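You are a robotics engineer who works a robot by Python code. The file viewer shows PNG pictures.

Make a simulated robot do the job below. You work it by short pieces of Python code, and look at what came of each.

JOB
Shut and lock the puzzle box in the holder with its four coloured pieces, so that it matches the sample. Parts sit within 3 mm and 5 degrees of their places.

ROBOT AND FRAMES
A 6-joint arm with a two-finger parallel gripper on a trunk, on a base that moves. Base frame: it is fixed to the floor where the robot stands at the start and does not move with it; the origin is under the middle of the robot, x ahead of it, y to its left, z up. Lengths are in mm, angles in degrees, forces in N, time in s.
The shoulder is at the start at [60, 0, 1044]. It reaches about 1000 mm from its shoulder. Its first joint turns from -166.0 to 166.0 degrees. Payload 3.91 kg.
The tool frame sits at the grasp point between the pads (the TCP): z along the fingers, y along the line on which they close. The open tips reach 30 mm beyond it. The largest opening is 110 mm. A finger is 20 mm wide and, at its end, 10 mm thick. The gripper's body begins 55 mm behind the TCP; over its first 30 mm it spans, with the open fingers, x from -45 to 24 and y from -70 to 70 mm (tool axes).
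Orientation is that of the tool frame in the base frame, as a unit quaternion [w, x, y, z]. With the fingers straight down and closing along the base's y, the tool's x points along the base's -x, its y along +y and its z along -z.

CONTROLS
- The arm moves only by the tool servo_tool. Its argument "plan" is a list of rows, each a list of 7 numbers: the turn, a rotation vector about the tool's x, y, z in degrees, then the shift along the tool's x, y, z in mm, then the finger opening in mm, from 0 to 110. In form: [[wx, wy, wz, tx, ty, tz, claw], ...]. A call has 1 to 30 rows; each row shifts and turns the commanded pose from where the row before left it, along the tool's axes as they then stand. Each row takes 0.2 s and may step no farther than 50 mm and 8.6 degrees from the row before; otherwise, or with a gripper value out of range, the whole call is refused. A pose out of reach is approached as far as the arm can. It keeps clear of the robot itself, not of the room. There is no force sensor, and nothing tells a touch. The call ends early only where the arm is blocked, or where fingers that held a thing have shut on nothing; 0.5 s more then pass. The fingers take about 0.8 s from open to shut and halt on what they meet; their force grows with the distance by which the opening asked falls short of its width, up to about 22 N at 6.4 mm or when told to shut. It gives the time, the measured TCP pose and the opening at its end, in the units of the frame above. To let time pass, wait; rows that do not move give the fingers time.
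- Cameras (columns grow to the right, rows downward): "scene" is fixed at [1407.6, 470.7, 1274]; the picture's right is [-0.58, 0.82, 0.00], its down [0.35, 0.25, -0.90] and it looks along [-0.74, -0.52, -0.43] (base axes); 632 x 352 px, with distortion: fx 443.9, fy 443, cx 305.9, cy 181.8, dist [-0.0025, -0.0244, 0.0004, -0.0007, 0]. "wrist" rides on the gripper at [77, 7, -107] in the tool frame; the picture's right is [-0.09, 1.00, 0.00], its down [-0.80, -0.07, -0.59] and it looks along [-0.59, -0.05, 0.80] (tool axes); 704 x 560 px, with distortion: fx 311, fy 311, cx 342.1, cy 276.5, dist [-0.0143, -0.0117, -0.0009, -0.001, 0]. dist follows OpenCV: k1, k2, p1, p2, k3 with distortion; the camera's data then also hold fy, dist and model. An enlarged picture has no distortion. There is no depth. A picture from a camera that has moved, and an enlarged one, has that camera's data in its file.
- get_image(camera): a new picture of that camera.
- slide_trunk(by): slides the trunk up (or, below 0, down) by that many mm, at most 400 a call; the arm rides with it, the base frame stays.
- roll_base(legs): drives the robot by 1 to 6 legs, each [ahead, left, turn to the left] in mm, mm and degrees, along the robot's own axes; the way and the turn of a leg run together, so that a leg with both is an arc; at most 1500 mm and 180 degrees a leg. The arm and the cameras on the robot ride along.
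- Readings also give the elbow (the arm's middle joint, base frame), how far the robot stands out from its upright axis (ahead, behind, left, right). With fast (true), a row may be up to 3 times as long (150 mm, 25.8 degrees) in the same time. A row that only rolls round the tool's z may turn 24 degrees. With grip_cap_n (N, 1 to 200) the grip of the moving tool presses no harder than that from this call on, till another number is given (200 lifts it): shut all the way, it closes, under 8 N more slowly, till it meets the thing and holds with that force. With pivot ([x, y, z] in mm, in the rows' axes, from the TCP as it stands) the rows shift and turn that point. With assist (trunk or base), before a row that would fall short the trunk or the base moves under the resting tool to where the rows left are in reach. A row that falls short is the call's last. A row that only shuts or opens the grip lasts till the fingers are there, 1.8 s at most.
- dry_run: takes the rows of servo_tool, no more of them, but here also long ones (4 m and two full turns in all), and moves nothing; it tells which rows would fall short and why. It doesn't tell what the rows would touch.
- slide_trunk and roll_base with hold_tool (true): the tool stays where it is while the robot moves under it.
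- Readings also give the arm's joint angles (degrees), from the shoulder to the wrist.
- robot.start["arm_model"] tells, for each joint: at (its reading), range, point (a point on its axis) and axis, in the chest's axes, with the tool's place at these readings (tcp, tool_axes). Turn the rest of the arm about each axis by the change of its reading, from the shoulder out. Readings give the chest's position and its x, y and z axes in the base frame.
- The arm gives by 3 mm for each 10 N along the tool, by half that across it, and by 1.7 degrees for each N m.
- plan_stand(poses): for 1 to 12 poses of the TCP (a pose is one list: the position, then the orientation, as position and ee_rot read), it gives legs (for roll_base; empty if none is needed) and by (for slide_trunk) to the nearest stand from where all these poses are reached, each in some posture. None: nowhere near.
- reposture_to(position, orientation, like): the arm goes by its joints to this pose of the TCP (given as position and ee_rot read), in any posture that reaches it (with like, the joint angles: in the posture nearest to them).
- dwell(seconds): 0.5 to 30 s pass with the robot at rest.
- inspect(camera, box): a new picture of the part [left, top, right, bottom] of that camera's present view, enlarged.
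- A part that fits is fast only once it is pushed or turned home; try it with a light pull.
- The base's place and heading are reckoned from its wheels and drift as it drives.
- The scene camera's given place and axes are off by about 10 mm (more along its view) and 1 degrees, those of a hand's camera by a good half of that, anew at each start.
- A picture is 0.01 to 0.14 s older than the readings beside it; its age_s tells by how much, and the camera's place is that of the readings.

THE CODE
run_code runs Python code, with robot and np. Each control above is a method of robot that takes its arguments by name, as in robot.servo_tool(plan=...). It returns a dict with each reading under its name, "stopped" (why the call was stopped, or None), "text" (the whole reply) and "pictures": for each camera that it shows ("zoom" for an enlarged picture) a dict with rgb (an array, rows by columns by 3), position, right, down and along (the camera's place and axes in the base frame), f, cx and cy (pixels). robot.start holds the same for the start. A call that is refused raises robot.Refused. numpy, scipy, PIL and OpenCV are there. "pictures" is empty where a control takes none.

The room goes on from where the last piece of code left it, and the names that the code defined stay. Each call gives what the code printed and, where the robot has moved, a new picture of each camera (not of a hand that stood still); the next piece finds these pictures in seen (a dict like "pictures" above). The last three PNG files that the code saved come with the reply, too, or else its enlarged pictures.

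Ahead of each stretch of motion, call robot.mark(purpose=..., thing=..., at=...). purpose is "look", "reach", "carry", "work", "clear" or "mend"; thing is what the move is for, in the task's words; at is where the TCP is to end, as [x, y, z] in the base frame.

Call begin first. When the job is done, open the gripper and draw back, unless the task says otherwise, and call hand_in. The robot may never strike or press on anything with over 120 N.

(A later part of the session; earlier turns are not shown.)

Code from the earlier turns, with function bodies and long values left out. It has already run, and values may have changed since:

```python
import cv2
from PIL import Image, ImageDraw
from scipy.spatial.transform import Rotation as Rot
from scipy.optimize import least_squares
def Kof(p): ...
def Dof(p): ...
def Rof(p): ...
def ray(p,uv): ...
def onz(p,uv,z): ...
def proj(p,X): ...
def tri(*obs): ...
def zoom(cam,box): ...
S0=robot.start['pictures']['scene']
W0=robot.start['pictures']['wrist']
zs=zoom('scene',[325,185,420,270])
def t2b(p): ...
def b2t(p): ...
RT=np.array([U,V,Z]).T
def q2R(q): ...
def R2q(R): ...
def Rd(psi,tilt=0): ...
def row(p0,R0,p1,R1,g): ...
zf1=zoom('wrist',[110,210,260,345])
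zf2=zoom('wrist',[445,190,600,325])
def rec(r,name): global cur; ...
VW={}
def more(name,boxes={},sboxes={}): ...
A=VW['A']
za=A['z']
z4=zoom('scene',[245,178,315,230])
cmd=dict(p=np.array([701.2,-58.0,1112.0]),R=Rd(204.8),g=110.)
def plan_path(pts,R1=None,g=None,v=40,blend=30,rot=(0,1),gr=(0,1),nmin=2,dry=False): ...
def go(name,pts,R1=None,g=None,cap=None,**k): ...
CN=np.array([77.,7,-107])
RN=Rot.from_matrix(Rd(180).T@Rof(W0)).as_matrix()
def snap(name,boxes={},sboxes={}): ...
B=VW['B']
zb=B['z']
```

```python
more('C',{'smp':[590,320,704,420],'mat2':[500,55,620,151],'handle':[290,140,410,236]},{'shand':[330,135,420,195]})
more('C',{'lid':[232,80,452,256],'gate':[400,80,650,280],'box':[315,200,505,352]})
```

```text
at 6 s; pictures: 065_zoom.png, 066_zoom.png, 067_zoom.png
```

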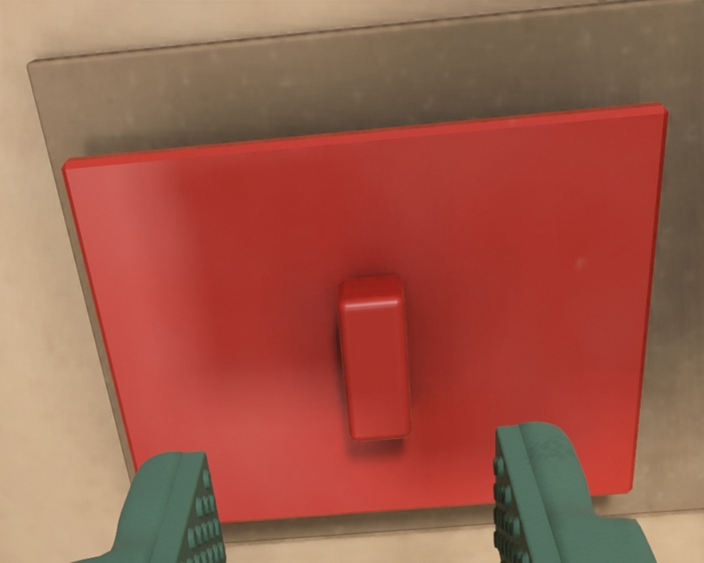

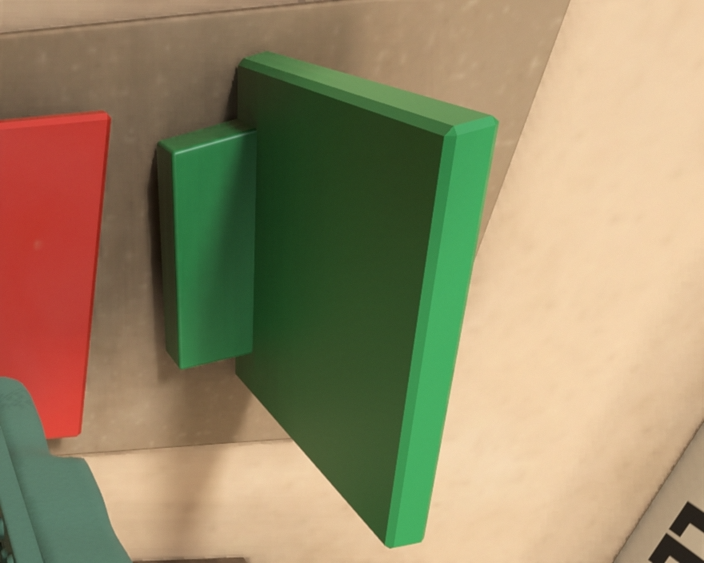

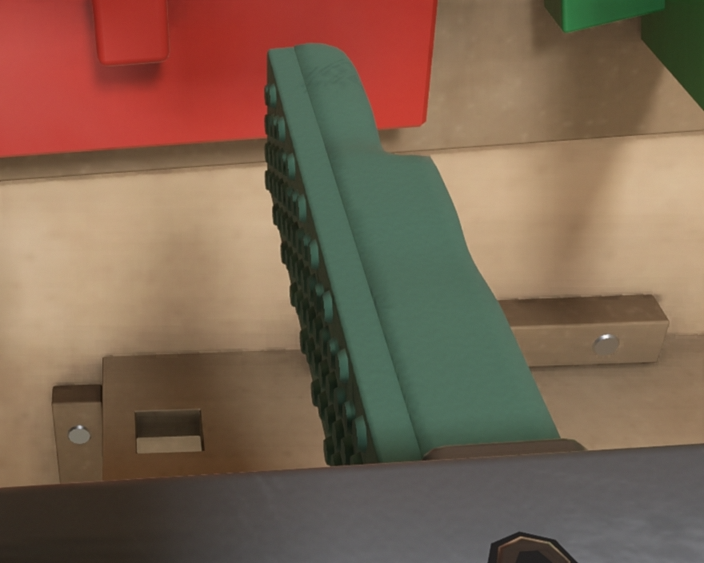

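```python
more('C',{'f':[275,195,415,307],'hole':[305,255,425,351],'smp':[590,320,704,420]})
```

```text
at 6 s; pictures: 068_zoom.png, 069_zoom.png, 070_zoom.png
```

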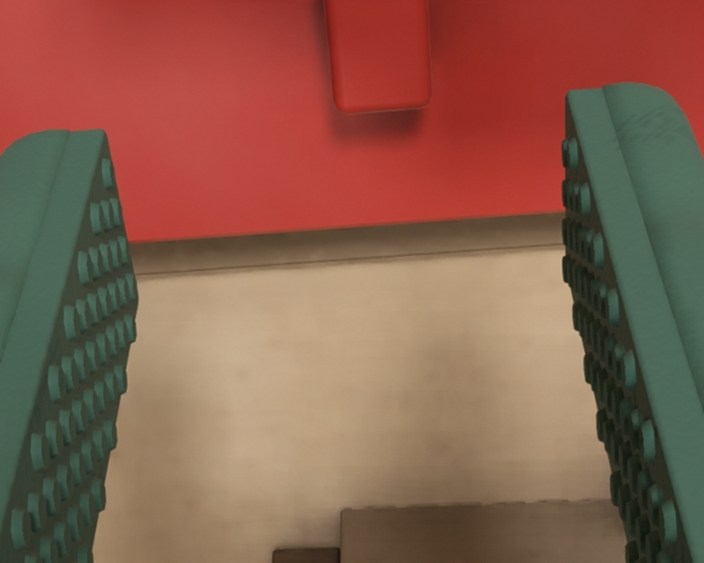

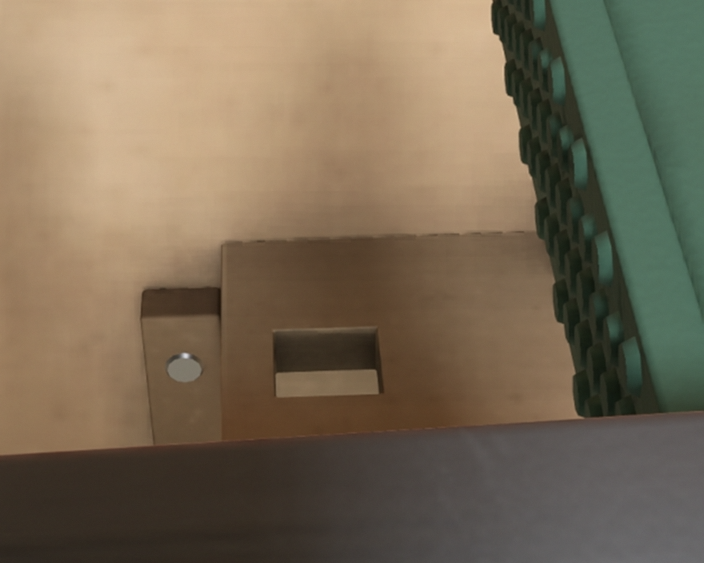

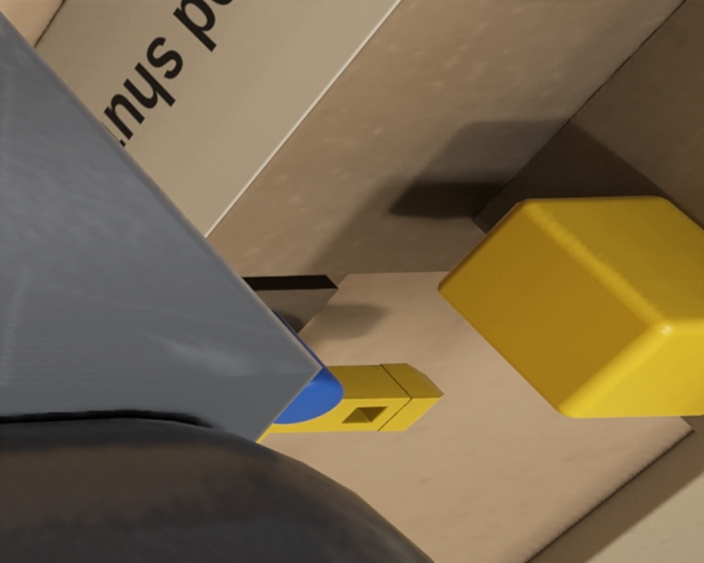

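```python
C=VW['C'];zc=C['z']
def nrm(p,uv): return cv2.undistortPoints(np.array([[uv]],float),Kof(p),Dof(p))[0,0]
OBS=[]
def ob(view,pic,d,s=1.2):
    for k,uv in d.items(): OBS.append((view,k,nrm(pic,uv),pic['f']/s))
PAR={}
def par(n,v,s): PAR[n]=[np.atleast_1d(np.array(v,float)),np.atleast_1d(np.array(v,float)),np.ones(np.size(v))*s]
par('he_t',[0,0,0],5);par('he_r',[0,0,0],.6);par('sc_t',[0,0,0],12);par('sc_r',[0,0,0],1)
par('box',[570,-430,853,1.4],50)
for n,v in dict(W=51,Wi=41,L=167,Li=157,s1=29,s2=39,Ws=46,H=76,g1=-15,g2=-8,h1=9,h2=28,hz1=-57,hz2=-43,k1=10,k2=27,kz1=-56,kz2=-45).items(): par(n,v,20)
par('pad',0.3,.5);par('fz',30,.4);par('fx',10,.5)
def rv(d): return Rot.from_rotvec(np.radians(d)).as_matrix()
BOXP={'fmo':'0,-W,0','fmi':'0,-Wi,0','fpi':'0,Wi,0','fpo':'0,W,0','bmo':'L,-W,0','bpo':'L,W,0','bmi':'Li,-Wi,0','bpi':'Li,Wi,0','fpb':'0,W,-H',
 'sp1':'s1,Wi,0','sp2':'s1,Ws,0','sp3':'s2,Ws,0','sp4':'s2,Wi,0','sm1':'s1,-Wi,0','sm2':'s1,-Ws,0','sm3':'s2,-Ws,0','sm4':'s2,-Wi,0',
 'hp1':'h1,W,hz1','hp2':'h2,W,hz1','hp3':'h2,W,hz2','hp4':'h1,W,hz2','hm1':'k1,-Wi,kz1','hm2':'k2,-Wi,kz1','hm3':'k2,-Wi,kz2','hm4':'k1,-Wi,kz2','gm1':'0,-Wi,g1','gm2':'0,-Wi,g2'}
MODEL={k:('box',compile(v,'','eval')) for k,v in BOXP.items()}
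def body(Q,b):
    x=Q[b]
    if b.startswith('in_'): return rv(x[3:]),x[:3]
    if len(x)==6: return RT@rv(x[3:]),t2b(x[:3])
    return RT@rv([0,0,x[3]]),t2b(x[:3])
def addview(n):
    v=VW[n];v['pm']=(v['p']+v['pp'])/2;v['Rm']=Rot.from_matrix([v['R'],v['Rp']]).mean().as_matrix()
    par('t_'+n,[0,0,0],.5);par('r_'+n,[0,0,0],.1)
def toolpose(Q,n): return rv(Q['r_'+n])@VW[n]['Rm'],VW[n]['pm']+Q['t_'+n]
RS=Rot.from_matrix(Rof(S0)).as_matrix()
def campose(Q,n):
    if n=='S': return rv(Q['sc_r'])@RS,S0['position']+Q['sc_t']
    R,p=toolpose(Q,n);return R@rv(Q['he_r'])@RN,p+R@(CN+Q['he_t'])
def point(Q,view,k):
    if isinstance(k,tuple):
        if k[0]=='F':
            _,n,sx,sy=k;R,p=toolpose(Q,n);return p+R@np.array([sx*Q['fx'],sy*(VW[n]['gap']/2+Q['pad']),Q['fz']])
    if k in MODEL:
        b,c=MODEL[k];R,p=body(Q,b);return p+R@np.array(eval(c,{},Q),float)
    return Q['P_'+k]
def getQ(x=None):
    Q={};i=0
    for n,(v,m,s) in PAR.items():
        a=v if x is None else x[i:i+len(v)];i+=len(v);Q[n]=a if len(a)>1 else a[0]
    return Q
def res_obs(Q):
    cams={};out=[]
    for view,k,n,w in OBS:
        if view not in cams: cams[view]=campose(Q,view)
        R,p=cams[view];c=(point(Q,view,k)-p)@R;out.append((c[:2]/c[2]-n)*w)
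    return np.array(out)
EXTRA=[]
def solve(show=(),thr=2.2):
    global Q
    for view,k,n,w in OBS:
        if not isinstance(k,tuple) and k not in MODEL and 'P_'+k not in PAR: par('P_'+k,[700,0,800],1000)
    x0=np.concatenate([v[0] for v in PAR.values()]);m=np.concatenate([v[1] for v in PAR.values()]);s=np.concatenate([v[2] for v in PAR.values()])
    def f(x):
        q=getQ(x);return np.concatenate([res_obs(q).ravel(),(x-m)/s]+[e(q) for e in EXTRA])
    r=least_squares(f,x0,loss='soft_l1',f_scale=2,x_scale='jac',max_nfev=60);i=0
    sd=np.sqrt(np.diag(np.linalg.inv(r.jac.T@r.jac)))
    for n,v in PAR.items():
        k=len(v[0]);v[0]=r.x[i:i+k]
        if show=='all' or n in show: print(n,b2t(v[0]) if n[:2] in('P_','t_','r_') else v[0],'+-',sd[i:i+k])
        i+=k
    Q=getQ();e=res_obs(Q);print('rms',np.sqrt((e**2).mean()))
    for o,ee in zip(OBS,e):
        if np.linalg.norm(ee)>thr: print('  big',o[0],o[1],ee)
for n in 'ABC': addview(n)
ob('A',za['box'],dict(fmo=(131,178),fmi=(156,172),fpi=(388,110),fpo=(415,104),bmo=(253,556),bpo=(478,513),bmi=(270,534),bpi=(452,498),sc1=(197,97),sc2=(338,59),sc3=(446,243),sc4=(465,372),fpb=(396,63)))
ob('B',zb['box1'],dict(fpo=(288,161),fpi=(267,196),fmi=(108,456),fmo=(94,481),fpb=(311,24),sp1=(380,256),sp2=(389,243),sp3=(426,262),sp4=(417,275),sm2=(207,512),sm3=(240,526),sm4=(247,517),hp1=(336,77),hp2=(399,113),hp3=(398,139),hp4=(333,104),hm1=(173,353),hm2=(226,379),hm3=(221,399),hm4=(168,374),gm1=(120,421),gm2=(115,435),sc2=(239,92),sc1=(145,258),sc3=(569,157)))
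ob('B',zb['box'],dict(bmi=(664,419),sc4=(594,222)))
ob('C',zc['hole'],dict(sc2=(184,368),fpb=(222,242),hp1=(273,330),hp2=(377,326),hp3=(384,394),hp4=(276,398)))
ob('C',zc['box'],dict(sc4=(606,345)))
ob('S',z4,dict(fmo=(179,28),fmi=(210,29),fpi=(462,39),fpo=(494,40),bmo=(104,290),bpo=(475,305),bmi=(145,273),bpi=(441,284),sc1=(252,203),sc2=(422,209),sc3=(505,325)))
ob('A',za['lid'],dict(m1=(90,145),m2=(473,19)));ob('B',zb['lid'],dict(m1=(39,368),speck=(511,343)));ob('S',zs,dict(m1=(149,69),m3=(446,324)));ob('C',zc['lid'],dict(m2=(27,63),speck=(580,263)))
ob('A',za['gate'],dict(m3=(473,410),ft1=(402,105),ft2=(146,217)));ob('A',za['lid2'],dict(speck=(414,334)));ob('C',C['w'],dict(m3=(606,68)),.8)
ob('C',zc['gate'],dict(ft1=(174,153),ft2=(181,368)));ob('B',zb['lid'],dict(ft1=(637,343),ft2=(527,543)))
ob('A',zf1,{('F','A',1,-1):(527,69),('F','A',-1,-1):(575,208)},1.5);ob('A',zf2,{('F','A',1,1):(91,74),('F','A',-1,1):(68,221)},1.5)
ob('B',zb['box1'],{('F','B',1,-1):(59,173),('F','B',-1,-1):(99,322)},1.5);ob('B',zb['box'],{('F','B',1,1):(619,96),('F','B',-1,1):(610,236)},1.5)
ob('C',zc['f'],{('F','C',1,-1):(105,129),('F','C',-1,-1):(139,297),('F','C',1,1):(567,91)},1.5)
solve('all')
```

```text
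he_t [-2.46 -1.26  1.77] +- [0.43 0.36 0.63]
he_r [-0.08 -0.15  0.1 ] +- [0.11 0.13 0.09]
sc_t [-10.77  -6.16 -11.31] +- [2.83 2.57 2.34]
sc_r [ 1.16  1.17 -0.16] +- [0.13 0.15 0.14]
box [ 571.6  -430.32  853.91    1.43] +- [0.49 0.61 1.07 0.13]
W [49.88] +- [0.19]
Wi [40.23] +- [0.16]
L [165.92] +- [0.67]
Li [156.13] +- [0.63]
s1 [27.36] +- [0.21]
s2 [36.51] +- [0.21]
Ws [43.96] +- [0.22]
H [74.59] +- [0.54]
g1 [-13.73] +- [0.53]
g2 [-8.01] +- [0.51]
h1 [8.38] +- [0.17]
h2 [25.41] +- [0.18]
hz1 [-51.97] +- [0.43]
hz2 [-36.59] +- [0.4]
k1 [8.85] +- [0.27]
k2 [24.55] +- [0.29]
kz1 [-49.66] +- [0.53]
kz2 [-40.15] +- [0.48]
pad [0.85] +- [0.14]
fz [29.98] +- [0.4]
fx [9.64] +- [0.08]
t_A [-0.13  0.16 -0.03] +- [0.44 0.46 0.46]
r_A [-0.02  0.02  0.06] +- [0.09 0.09 0.07]
t_B [-0.08  0.06  0.7 ] +- [0.38 0.38 0.46]
r_B [-0.05 -0.03 -0.05] +- [0.08 0.09 0.07]
t_C [ 0.24 -0.22 -0.62] +- [0.42 0.44 0.52]
r_C [ 0.04 -0.03  0.02] +- [0.1  0.09 0.08]
P_sc1 [ 564.42 -458.56  786.95] +- [0.68 0.7  1.31]
P_sc2 [ 563.01 -402.39  787.52] +- [0.58 0.59 1.27]
P_sc3 [ 641.14 -371.04  791.29] +- [0.66 0.55 1.28]
P_sc4 [ 701.22 -369.58  791.65] +- [0.86 0.58 1.48]
P_m1 [ 513.76 -321.2   784.04] +- [0.58 0.54 1.43]
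P_m2 [ 506.78 -201.84  784.97] +- [0.61 0.53 1.41]
P_speck [ 622.67 -240.32  804.3 ] +- [0.54 0.49 1.26]
P_m3 [ 746.08 -188.44  784.9 ] +- [0.75 0.84 1.41]
P_ft1 [ 654.61 -220.58  799.4 ] +- [0.59 0.57 1.36]
P_ft2 [ 668.68 -277.99  799.35] +- [0.63 0.54 1.33]
rms 14.742136610788922
  big B bmi [-138.42  134.75]
  big B ('F', 'B', -1, 1) [ 0.18 -3.99]
at 6 s; pictures: none, as the robot has not moved
```

```python
OBS[:]=[(v,('bpi' if (v,k)==('B','bmi') else k),n,w) for v,k,n,w in OBS if k!=('F','B',-1,1)]
def model(b,d):
    for k,v in d.items(): MODEL[k]=(b,compile(v,'','eval'))
par('lid',[578,-253,804,3.3],50)
for n,v in dict(la=60,lb=42,ha=6,hb=15,hh=16).items(): par(n,v,10)
LID={'mm':'-la,-lb,0','mp':'-la,lb,0','pm':'la,-lb,0','pp':'la,lb,0','hmm':'-ha,-hb,hh','hmp':'-ha,hb,hh','hpm':'ha,-hb,hh','hpp':'ha,hb,hh'}
model('lid',{'l'+k:v for k,v in LID.items()})
ob('A',za['lid1'],dict(lmm=(111,239),lmp=(558,94)),2);ob('A',za['lid2'],dict(lpm=(157,469),lpp=(541,366),lhmm=(291,127),lhmp=(451,84),lhpp=(450,152),lhpm=(293,198)),2.5)
ob('B',zb['lid'],dict(lmm=(85,330),lpp=(619,271),lpm=(426,546),lhmp=(373,233),lhpp=(411,263),lhpm=(341,381),lhmm=(304,354)),2)
ob('C',zc['lid'],dict(lmp=(68,170),lpp=(663,113),lpm=(629,490),lhmp=(342,303),lhpp=(402,300),lhpm=(410,436),lhmm=(351,440)),2)
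solve('all')
def overlay(view,pic,lines,fn,crop=None,sc=2,gain=1):
    R,p=campose(Q,view);im=Image.fromarray(np.clip(np.asarray(pic['rgb'],float)*gain,0,255).astype('uint8'))
    x0,y0=0,0
    if crop: im=im.crop(crop);x0,y0=crop[:2]
    im=im.resize((im.width*sc,im.height*sc),Image.BICUBIC);d=ImageDraw.Draw(im)
    for ln in lines:
        X=np.array([point(Q,view,k) if isinstance(k,(str,tuple)) else k for k in ln]);c=(X-p)@R
        uv=cv2.projectPoints(c,np.zeros(3),np.zeros(3),Kof(pic),Dof(pic))[0][:,0];uv=(uv-[x0,y0]+.5)*sc-.5
        if len(uv)>1: d.line([tuple(a) for a in uv],fill=(0,255,255))
        else: d.ellipse([*(uv[0]-2),*(uv[0]+2)],outline=(0,255,255))
    im.save(fn)
def bp(x,y,z,b='box'):
    R,p=body(Q,b);return p+R@np.array([x,y,z],float)
def boxlines():
    q=Q;l=[['fmo','fmi','sm1','sm2','sm3','sm4','bmi','bpi','sp4','sp3','sp2','sp1','fpi','fpo','bpo','bmo','fmo'],['hp1','hp2','hp3','hp4','hp1'],['hm1','hm2','hm3','hm4','hm1'],['fpo','fpb']]
    for s in(1,-1): l.append([bp(q['Li'],s*q['Wi'],q['g1']),bp(0,s*q['Wi'],q['g1']),bp(0,s*q['Ws'],q['g1']),bp(0,s*q['Ws'],q['g2']),bp(0,s*q['Wi'],q['g2']),bp(q['Li'],s*q['Wi'],q['g2'])])
    for g in('g1','g2'): l.append([bp(q['Li'],q['Wi'],q[g]),bp(q['Li'],-q['Wi'],q[g])])
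    return l
overlay('A',za['box1'],[],'o1.png',crop=(50,100,650,500));overlay('A',za['box2'],boxlines(),'o2.png',crop=(100,250,650,563));overlay('B',zb['box1'],[],'o3.png',crop=(70,330,330,550),sc=4)
```

```text
he_t [-2.78 -1.1   1.63] +- [0.41 0.35 0.63]
he_r [-0.05 -0.04  0.17] +- [0.11 0.12 0.09]
sc_t [-10.13  -8.04  -9.87] +- [2.78 2.53 2.27]
sc_r [ 1.19  1.08 -0.31] +- [0.12 0.14 0.14]
box [ 571.24 -430.24  853.91    1.27] +- [0.48 0.6  1.06 0.12]
W [49.85] +- [0.19]
Wi [40.26] +- [0.16]
L [165.63] +- [0.64]
Li [155.7] +- [0.54]
s1 [27.39] +- [0.21]
s2 [36.55] +- [0.21]
Ws [43.92] +- [0.22]
H [74.93] +- [0.53]
g1 [-13.84] +- [0.53]
g2 [-8.11] +- [0.51]
h1 [8.3] +- [0.17]
h2 [25.33] +- [0.18]
hz1 [-52.3] +- [0.43]
hz2 [-36.88] +- [0.4]
k1 [8.91] +- [0.27]
k2 [24.62] +- [0.29]
kz1 [-49.96] +- [0.52]
kz2 [-40.42] +- [0.48]
pad [0.85] +- [0.15]
fz [29.98] +- [0.4]
fx [9.58] +- [0.07]
t_A [-0.13  0.17 -0.03] +- [0.43 0.46 0.45]
r_A [0.01 0.02 0.03] +- [0.08 0.09 0.07]
t_B [ 0.05 -0.03  0.75] +- [0.37 0.37 0.45]
r_B [-0.04  0.02 -0.04] +- [0.08 0.08 0.07]
t_C [ 0.1  -0.13 -0.66] +- [0.39 0.43 0.52]
r_C [ 0.02 -0.03  0.04] +- [0.09 0.09 0.07]
P_sc1 [ 563.94 -458.49  786.79] +- [0.66 0.69 1.3 ]
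P_sc2 [ 562.63 -402.31  787.26] +- [0.56 0.58 1.26]
P_sc3 [ 640.76 -371.07  791.12] +- [0.64 0.54 1.27]
P_sc4 [ 700.99 -369.7   791.15] +- [0.85 0.58 1.46]
P_m1 [ 513.44 -321.04  783.8 ] +- [0.55 0.53 1.41]
P_m2 [ 506.63 -201.64  785.08] +- [0.59 0.52 1.39]
P_speck [ 622.54 -240.29  804.07] +- [0.51 0.49 1.25]
P_m3 [ 746.05 -188.59  784.58] +- [0.72 0.83 1.39]
P_ft1 [ 654.54 -220.57  799.06] +- [0.56 0.57 1.34]
P_ft2 [ 668.55 -278.03  798.98] +- [0.6  0.53 1.32]
lid [ 578.2  -257.32  803.33    3.18] +- [0.43 0.47 1.21 0.16]
la [60.01] +- [0.24]
lb [42.09] +- [0.19]
ha [6.3] +- [0.14]
hb [15.32] +- [0.14]
hh [16.09] +- [0.63]
rms 0.49714580093480126
at 6 s; pictures: o1.png, o2.png, o3.png
```

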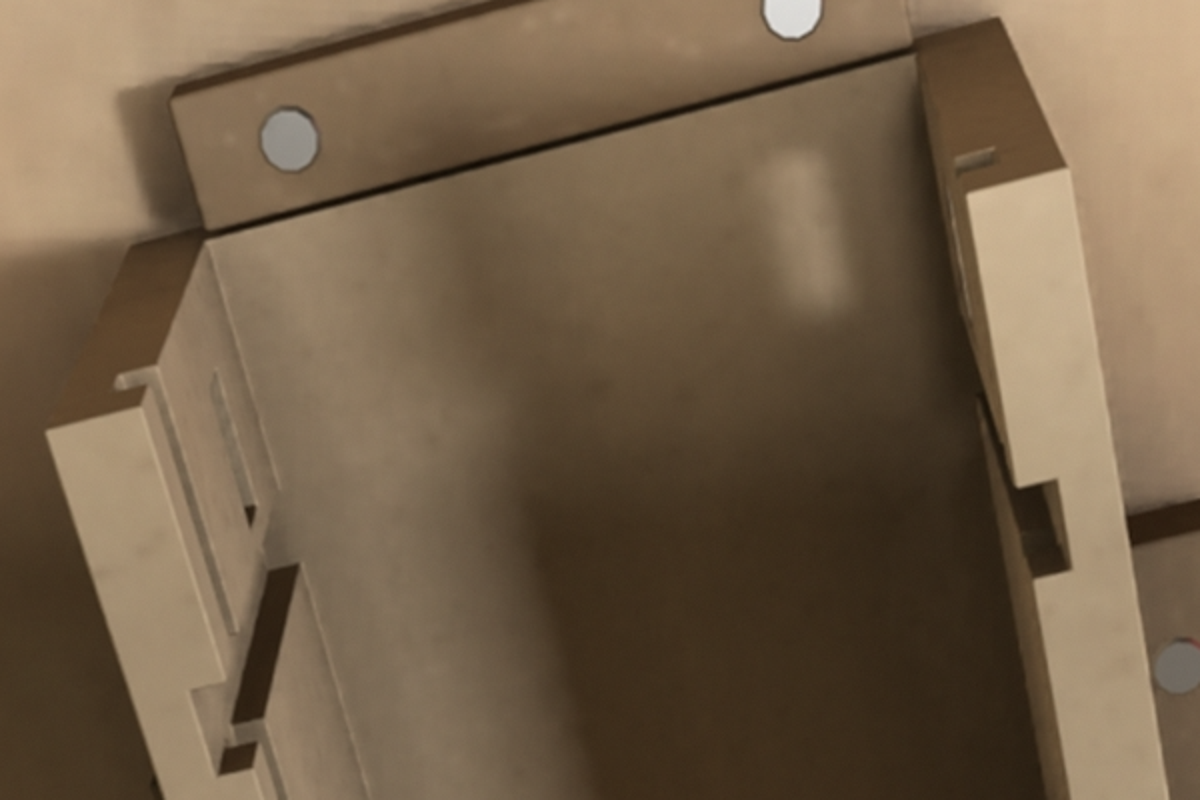

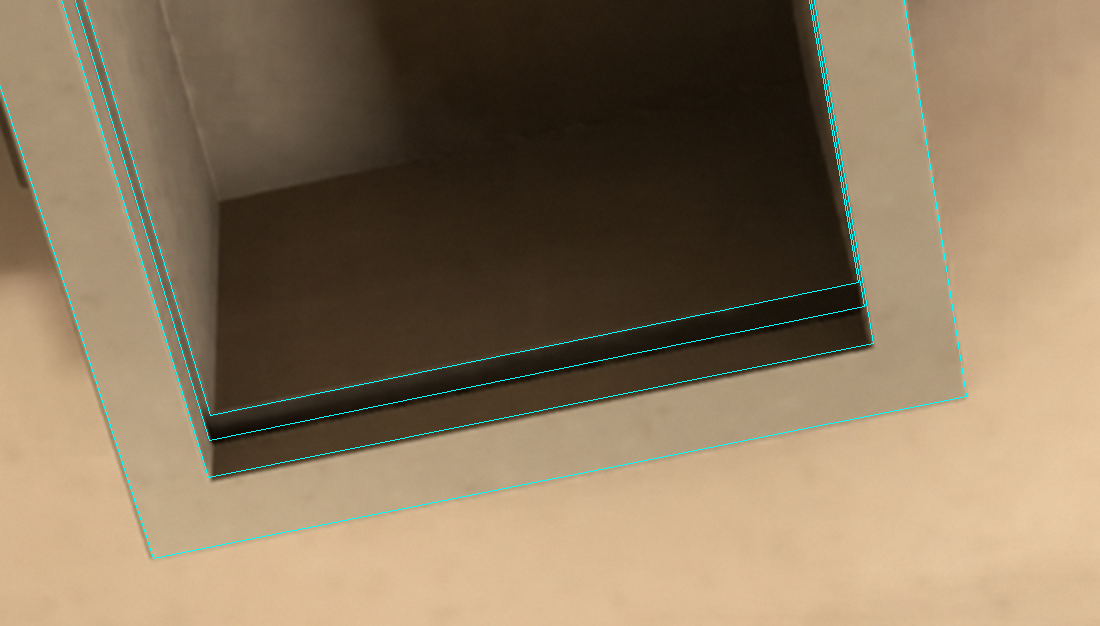

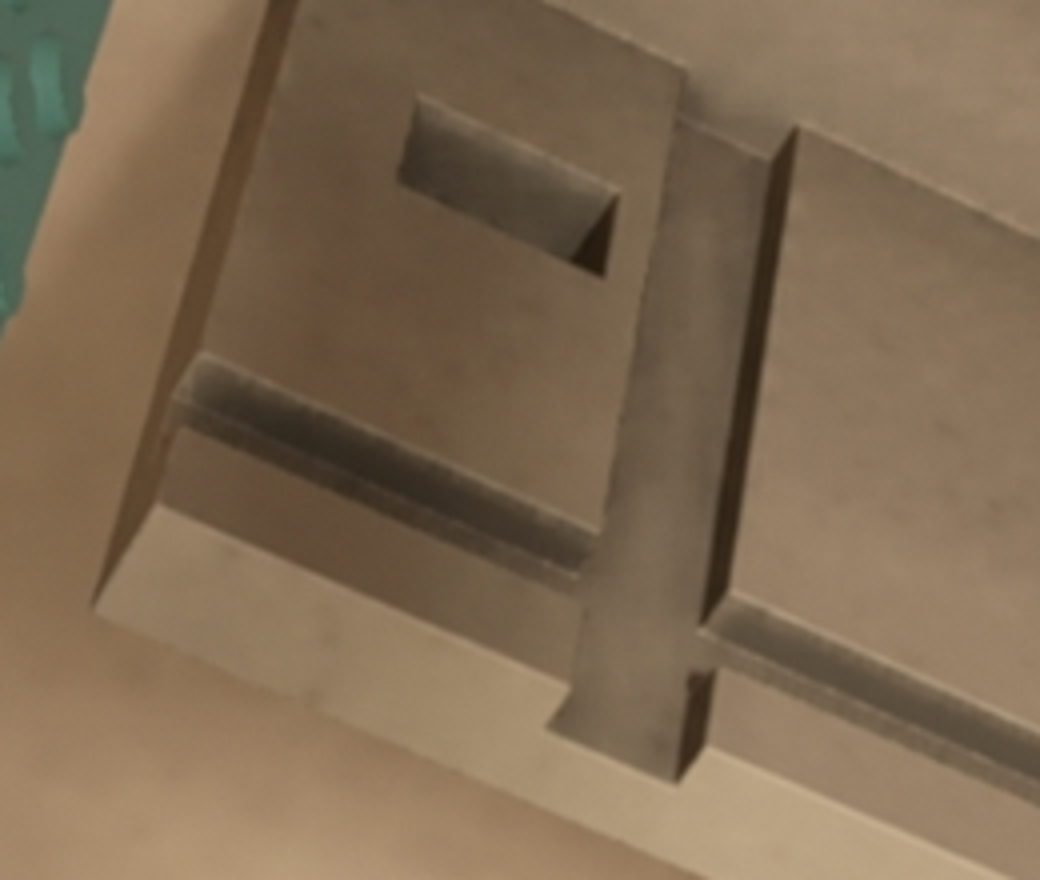

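```python
def cr(x,y,crop,sc): return ((x+.5)/sc-.5+crop[0],(y+.5)/sc-.5+crop[1])
def obc(view,pic,crop,sc,d,s=1.): ob(view,pic,{k:cr(*v,crop,sc) for k,v in d.items()},s)
par('Wg',44,5);par('Fl',-66,10)
model('box',{'gm3':'0,-Wg,g1','gm4':'0,-Wg,g2','gp1':'0,Wi,g1','gp2':'0,Wi,g2','gp3':'0,Wg,g1','gp4':'0,Wg,g2','gs1':'s2,-Wi,g1','gs2':'s2,-Wi,g2','gs3':'s1,-Wi,g1','fl1':'s1,-Wi,Fl','fl2':'s2,-Wi,Fl','fl3':'Li,-Wi,Fl'})
obc('A',za['box1'],(50,100),2,dict(fmo=(46,431),fmi=(141,406),fpi=(967,192),fpo=(1068,167),gm1=(157,365),gm2=(148,383),gm3=(117,375),gm4=(111,393),gp1=(955,157),gp2=(959,173),gp3=(995,147),gp4=(1000,163),sp1=(1016,488),sp2=(1057,478),sp3=(1070,568),sp4=(1033,577),sm1=(225,681),sm2=(189,690),sm3=(219,775),sm4=(253,767),fl2=(300,563),gs1=(265,718),gs2=(258,741)))
OBS[:]=[o for o in OBS if (o[0],o[1])!=('B','gm2')]
obc('B',zb['box1'],(70,330),4,dict(gs1=(732,593),gs2=(715,672),gs3=(599,533),fl1=(688,68),fl2=(800,124),sm1=(570,689)))
obc('A',za['box2'],(100,250),2,dict(fl3=(219,202)))
solve(['box','lid','g1','g2','Wg','Ws','Wi','W','Fl','s1','s2'])
def rebase(n):
    R,p=toolpose(Q,n);print('rebase by',b2t(p-cmd['p']),b2t(np.degrees(Rot.from_matrix(R@cmd['R'].T).as_rotvec())));cmd.update(p=p,R=R)
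rebase('C')
go('toD',[[Q['lid'][0],Q['lid'][1],Q['lid'][2]+33.5]],Rd(122+Q['lid'][3]),g=30,v=25)
snap('D',{'full':[170,140,540,340]})
```

```text
box [ 571.27 -430.41  854.14    1.28] +- [0.44 0.54 1.   0.11]
W [49.9] +- [0.17]
Wi [40.33] +- [0.13]
s1 [27.39] +- [0.12]
s2 [36.43] +- [0.13]
Ws [44.08] +- [0.15]
g1 [-14.82] +- [0.27]
g2 [-7.61] +- [0.31]
lid [ 578.3  -257.5   803.25    3.19] +- [0.42 0.44 1.17 0.15]
Wg [44.31] +- [0.17]
Fl [-67.46] +- [0.44]
rms 0.5285451019547569
rebase by [-2.8   1.64  0.32] [-0.15  0.28  0.11]
toD | None | pos [629.6, 88.4, 835.5] T [ 580.78 -258.67  835.5 ] q [0.001, 0.462, 0.887, -0.001] gap 29.9 j [11.8, 43.1, 0.0, 114.1, 0.0, 22.8, 68.1]
  rows 5 reading-cmd (T) [ 2.48 -1.17 -1.25] rot [-0.16  0.04 -0.21]
  picture-cmd (T) [ 2.28  0.42 -0.27] rot [ 0.01 -0.02 -0.34]
at 8 s; pictures: scene, wrist, 074_zoom.png
```

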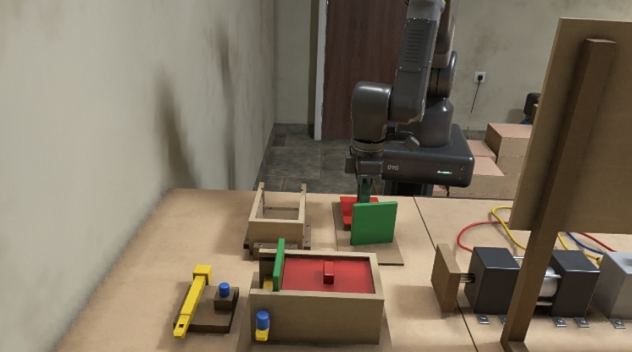

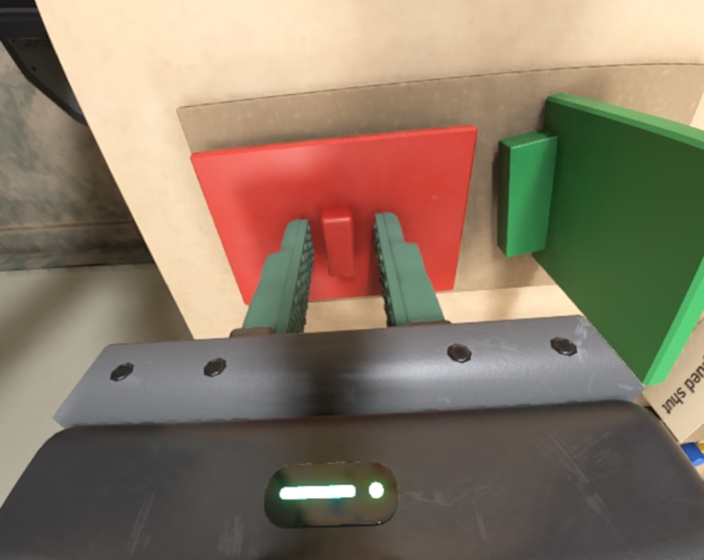

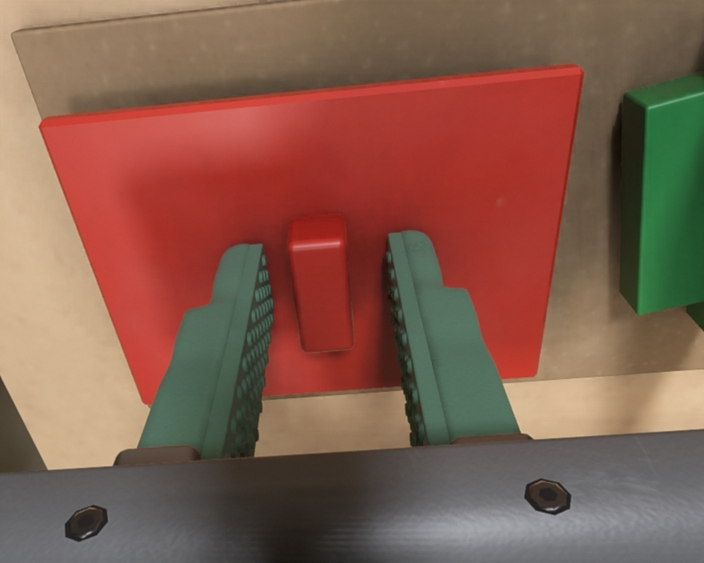

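```python
D=VW['D'];addview('D')
more('D',{'gate2':[560,250,704,400],'h':[280,190,420,310]})
more('D',{'c1':[165,90,285,186],'c2':[400,105,520,201],'gate':[480,80,690,270]})
zd=D['z']
```

```text
at 8 s; pictures: 078_zoom.png, 079_zoom.png, 080_zoom.png
```

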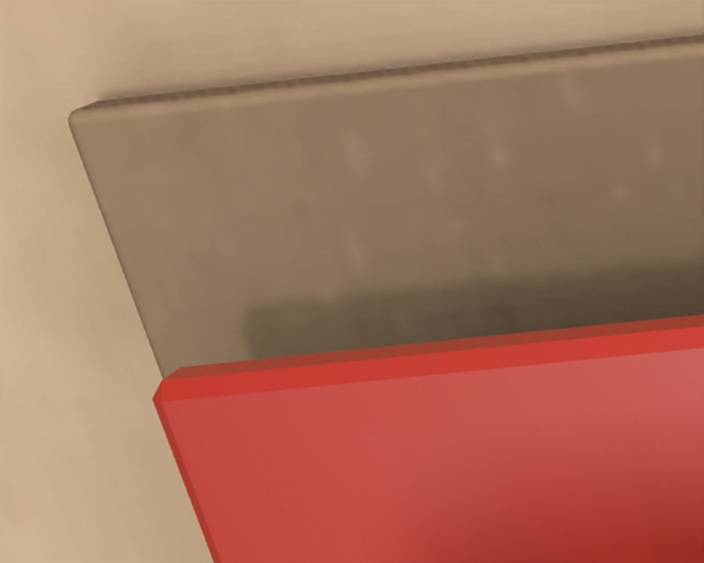

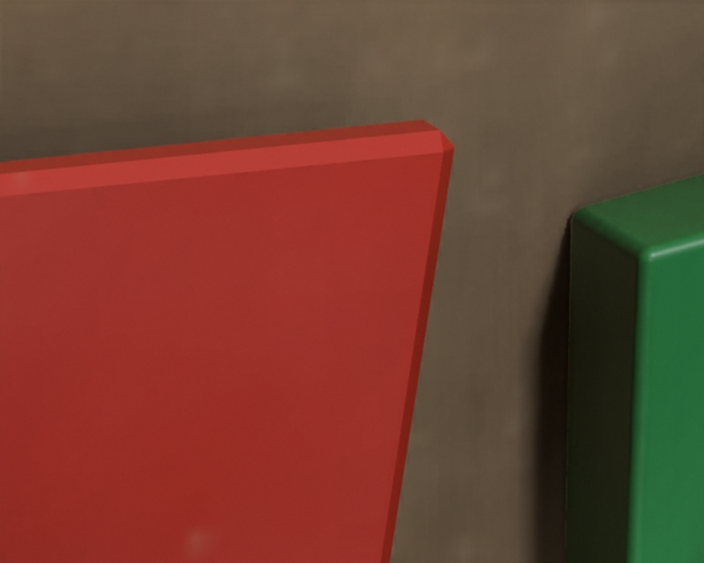

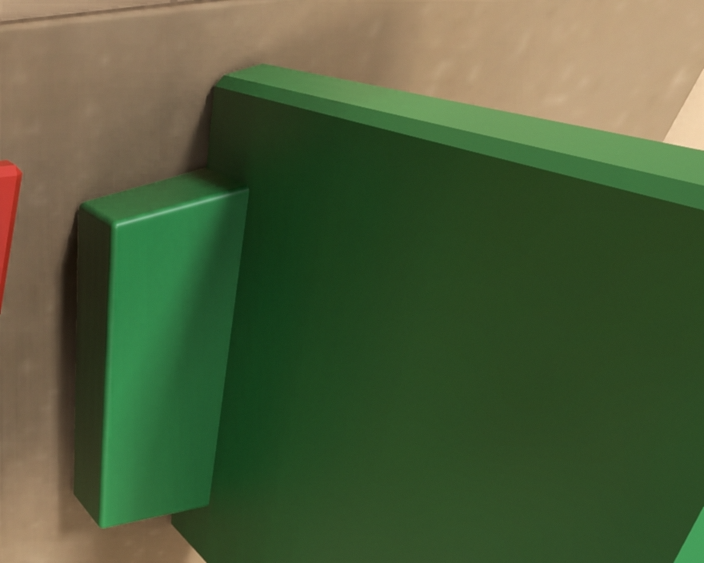

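```python
par('lc',1.5,1);par('lt',6,3)
LID.update({'mpa':'-la-lc,lb,-lc','mpb':'-la,lb+lc,-lc','mpc':'-la,lb+lc,lc-lt','ppa':'la+lc,lb,-lc','ppb':'la,lb+lc,-lc','ppc':'la,lb+lc,lc-lt','mma':'-la-lc,-lb,-lc','pma':'la+lc,-lb,-lc'})
model('lid',{'l'+k:v for k,v in LID.items()})
ob('D',zd['c1'],dict(m2=(69,119),lmp=(165,402),lmpa=(152,398),lmpb=(162,381),lmpc=(181,367)))
ob('D',zd['c2'],dict(lpp=(442,151),lppa=(454,146),lppb=(440,129),lppc=(423,120),speck=(199,542),ft1=(647,257)))
ob('D',zd['gate'],dict(ft2=(103,527)));ob('D',zd['full'],dict(lpm=(535,377),lmm=(144,405)))
solve(['box','lid','la','lb','lc','lt','he_t','he_r','t_D','r_D','Wg','g1','g2'])
R,p=toolpose(Q,'D');print('tool',b2t(p),'lid in tool',R.T@(t2b(Q['lid'][:3])-p))
def shut(name,g=0,shift=None,cap=None):
    rows=[]
    if shift is not None:
        p=cmd['p']+t2b(shift[:3]);rows.append(row(cmd['p'],cmd['R'],p,cmd['R'],shift[3]));cmd['p']=p
    rows.append([0,0,0,0,0,0,g]);cmd['g']=g
    return rec(robot.servo_tool(plan=rows) if cap is None else robot.servo_tool(plan=rows,grip_cap_n=cap),name)
shut('grip lid',0,[-2,0,0,24])
snap('E',{'full':[170,110,500,320],'c1':[165,90,285,186],'c2':[400,105,520,201]})
```

```text
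he_t [-2.66 -1.03  1.85] +- [0.36 0.3  0.62]
he_r [-0.03 -0.12  0.19] +- [0.09 0.1  0.09]
box [ 571.48 -430.34  854.6     1.26] +- [0.4  0.47 0.82 0.11]
g1 [-14.78] +- [0.26]
g2 [-7.59] +- [0.31]
lid [ 578.56 -257.7   804.      3.13] +- [0.36 0.39 0.84 0.11]
la [59.97] +- [0.18]
lb [42.15] +- [0.14]
Wg [44.24] +- [0.15]
t_D [-0.59  0.32 -0.25] +- [0.37 0.34 0.41]
r_D [ 0.05  0.04 -0.02] +- [0.1  0.1  0.07]
lc [1.22] +- [0.05]
lt [5.93] +- [0.18]
rms 0.5477151949668854
tool [ 580.08 -257.55  835.74] lid in tool [-0.06 -1.5  31.74]
grip lid | None | pos [627.7, 86.9, 836.3] T [ 578.37 -258.93  836.3 ] q [0.0, 0.462, 0.887, -0.001] gap 13.1 j [11.9, 42.8, 0.0, 114.4, 0.0, 22.8, 67.9]
  picture-cmd (T) [1.49 0.3  0.99] rot [ 0.05  0.07 -0.26]
at 8 s; pictures: scene, wrist, 083_zoom.png, 084_zoom.png, 085_zoom.png
```

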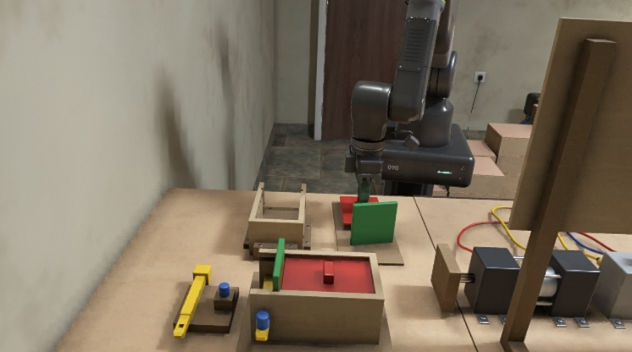

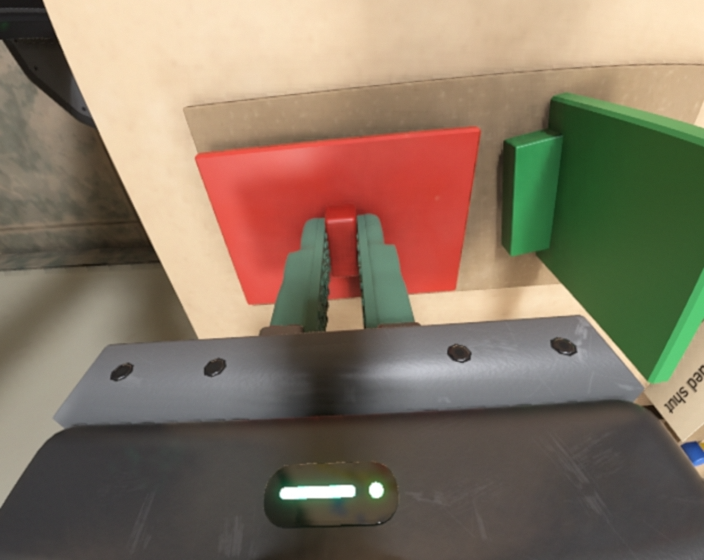

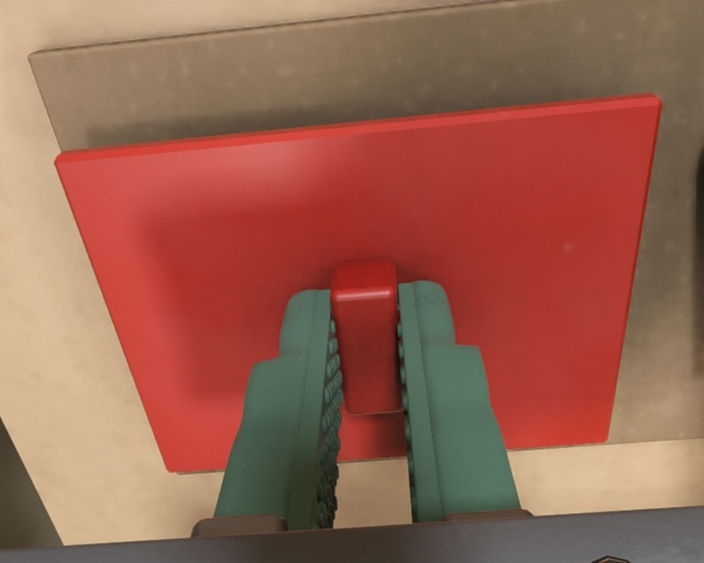

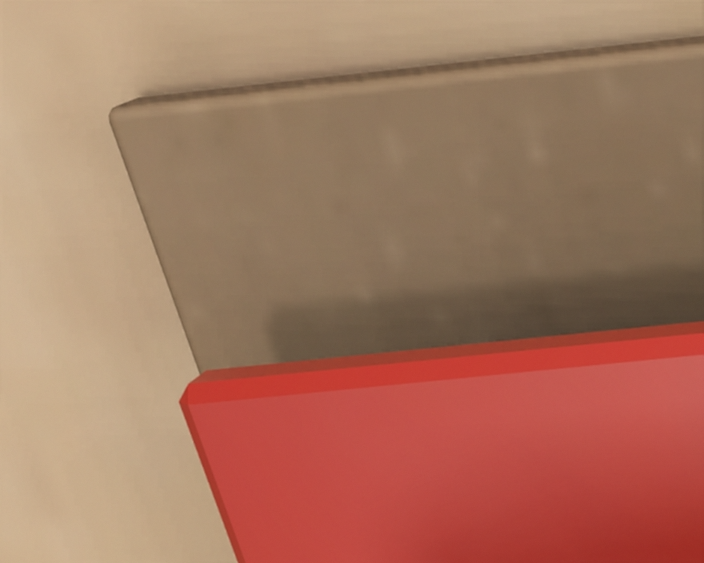

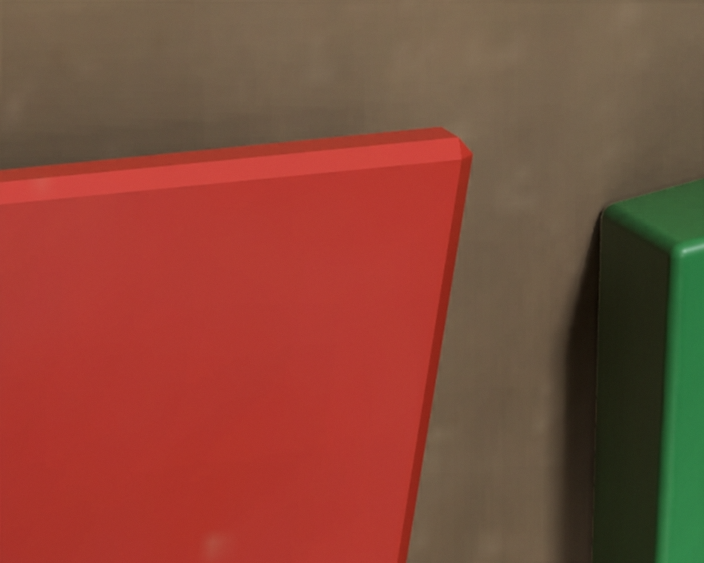

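```python
def bt(x,y,z): return b2t(bp(x,y,z))
cmd['p']=cmd['p']+t2b([1.5,-0.5,0.2]);cmd['R']=rv([0,0,-.25])@cmd['R']
BY=Q['box'][3]
tgt=bt(-70,0,-8.2+32)
robot.mark(purpose='carry',thing='red lid',at=list(t2b(tgt)))
go('toF',[[577,-258,879],[490,-315,879],tgt],Rd(122+BY),v=28,blend=[25,45],rot=(.1,.9))
snap('F',{'full':[170,110,500,320],'c1':[165,90,285,186]})
more('F',{'c2':[440,85,580,197],'c3':[415,235,535,331]},{'s':[245,155,325,215]})
```

```text
toF | None | pos [652.0, -99.8, 876.9] T [ 500.04 -430.14  876.9 ] q [0.0, 0.475, 0.88, 0.003] gap 13.1 j [40.2, 40.4, 0.0, 103.4, 0.5, 36.0, 40.7]
  rows 11 reading-cmd (T) [-1.46  1.74 -1.5 ] rot [ 0.17 -0.3   0.02]
  picture-cmd (T) [-1.18  3.45  1.09] rot [ 0.21 -0.27  0.03]
at 12 s; pictures: scene, wrist, 092_zoom.png, 093_zoom.png, 094_zoom.png
```

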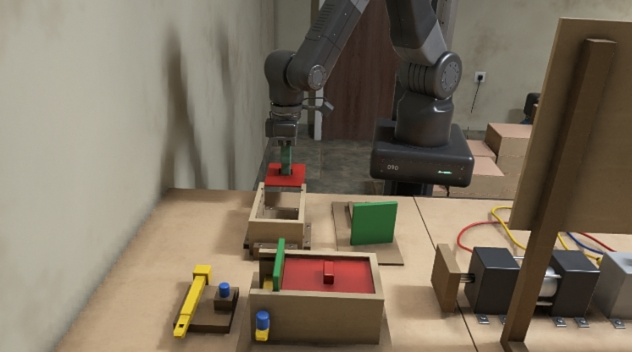

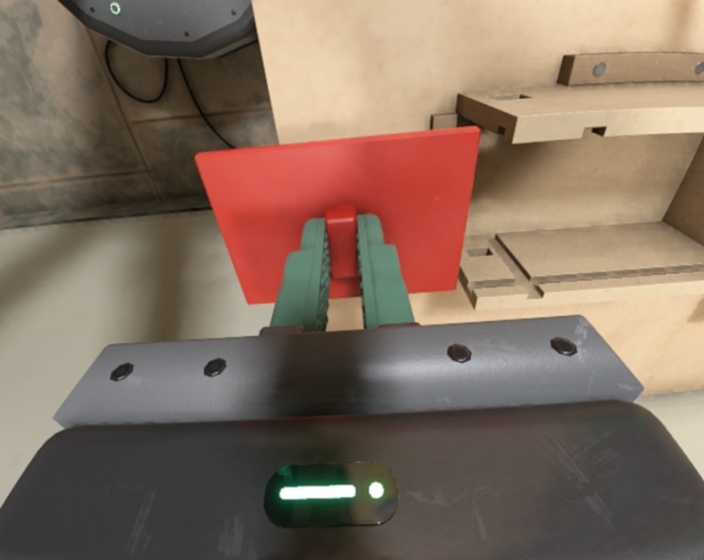

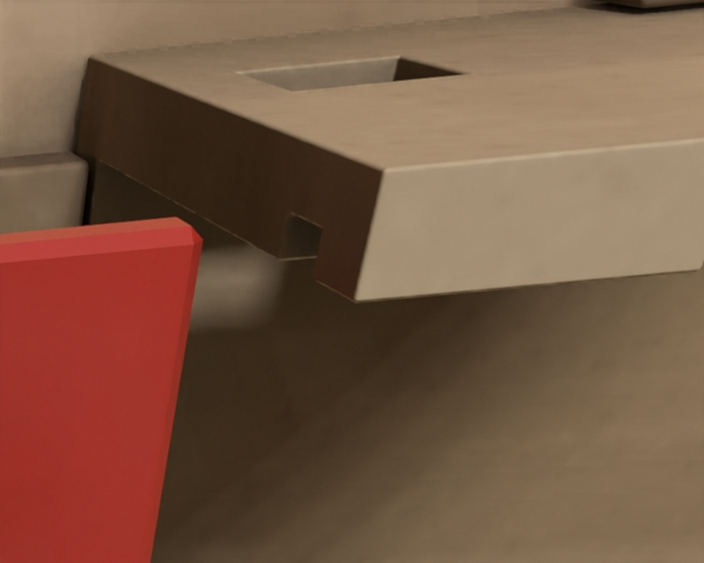

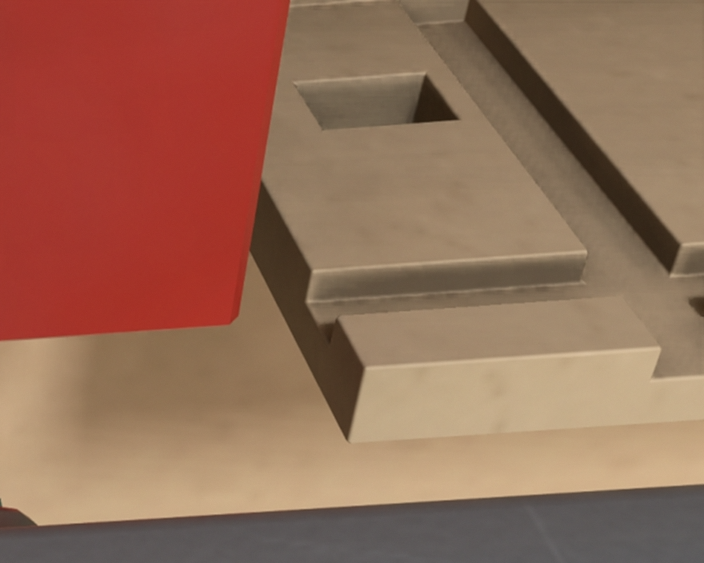

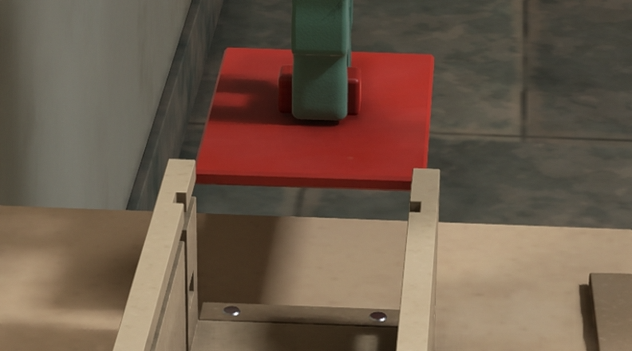

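```python
F=VW['F'];E=VW['E'];addview('E');addview('F');zf=F['z'];ze=E['z']
more('F',{'back':[540,40,704,171],'back2':[520,190,704,337]})
Image.fromarray(zf['c1']['rgb']).save('o1.png');Image.fromarray(zf['back']['rgb']).save('o2.png');Image.fromarray(zf['back2']['rgb']).save('o3.png')
```

```text
at 12 s; pictures: o1.png, o2.png, o3.png
```

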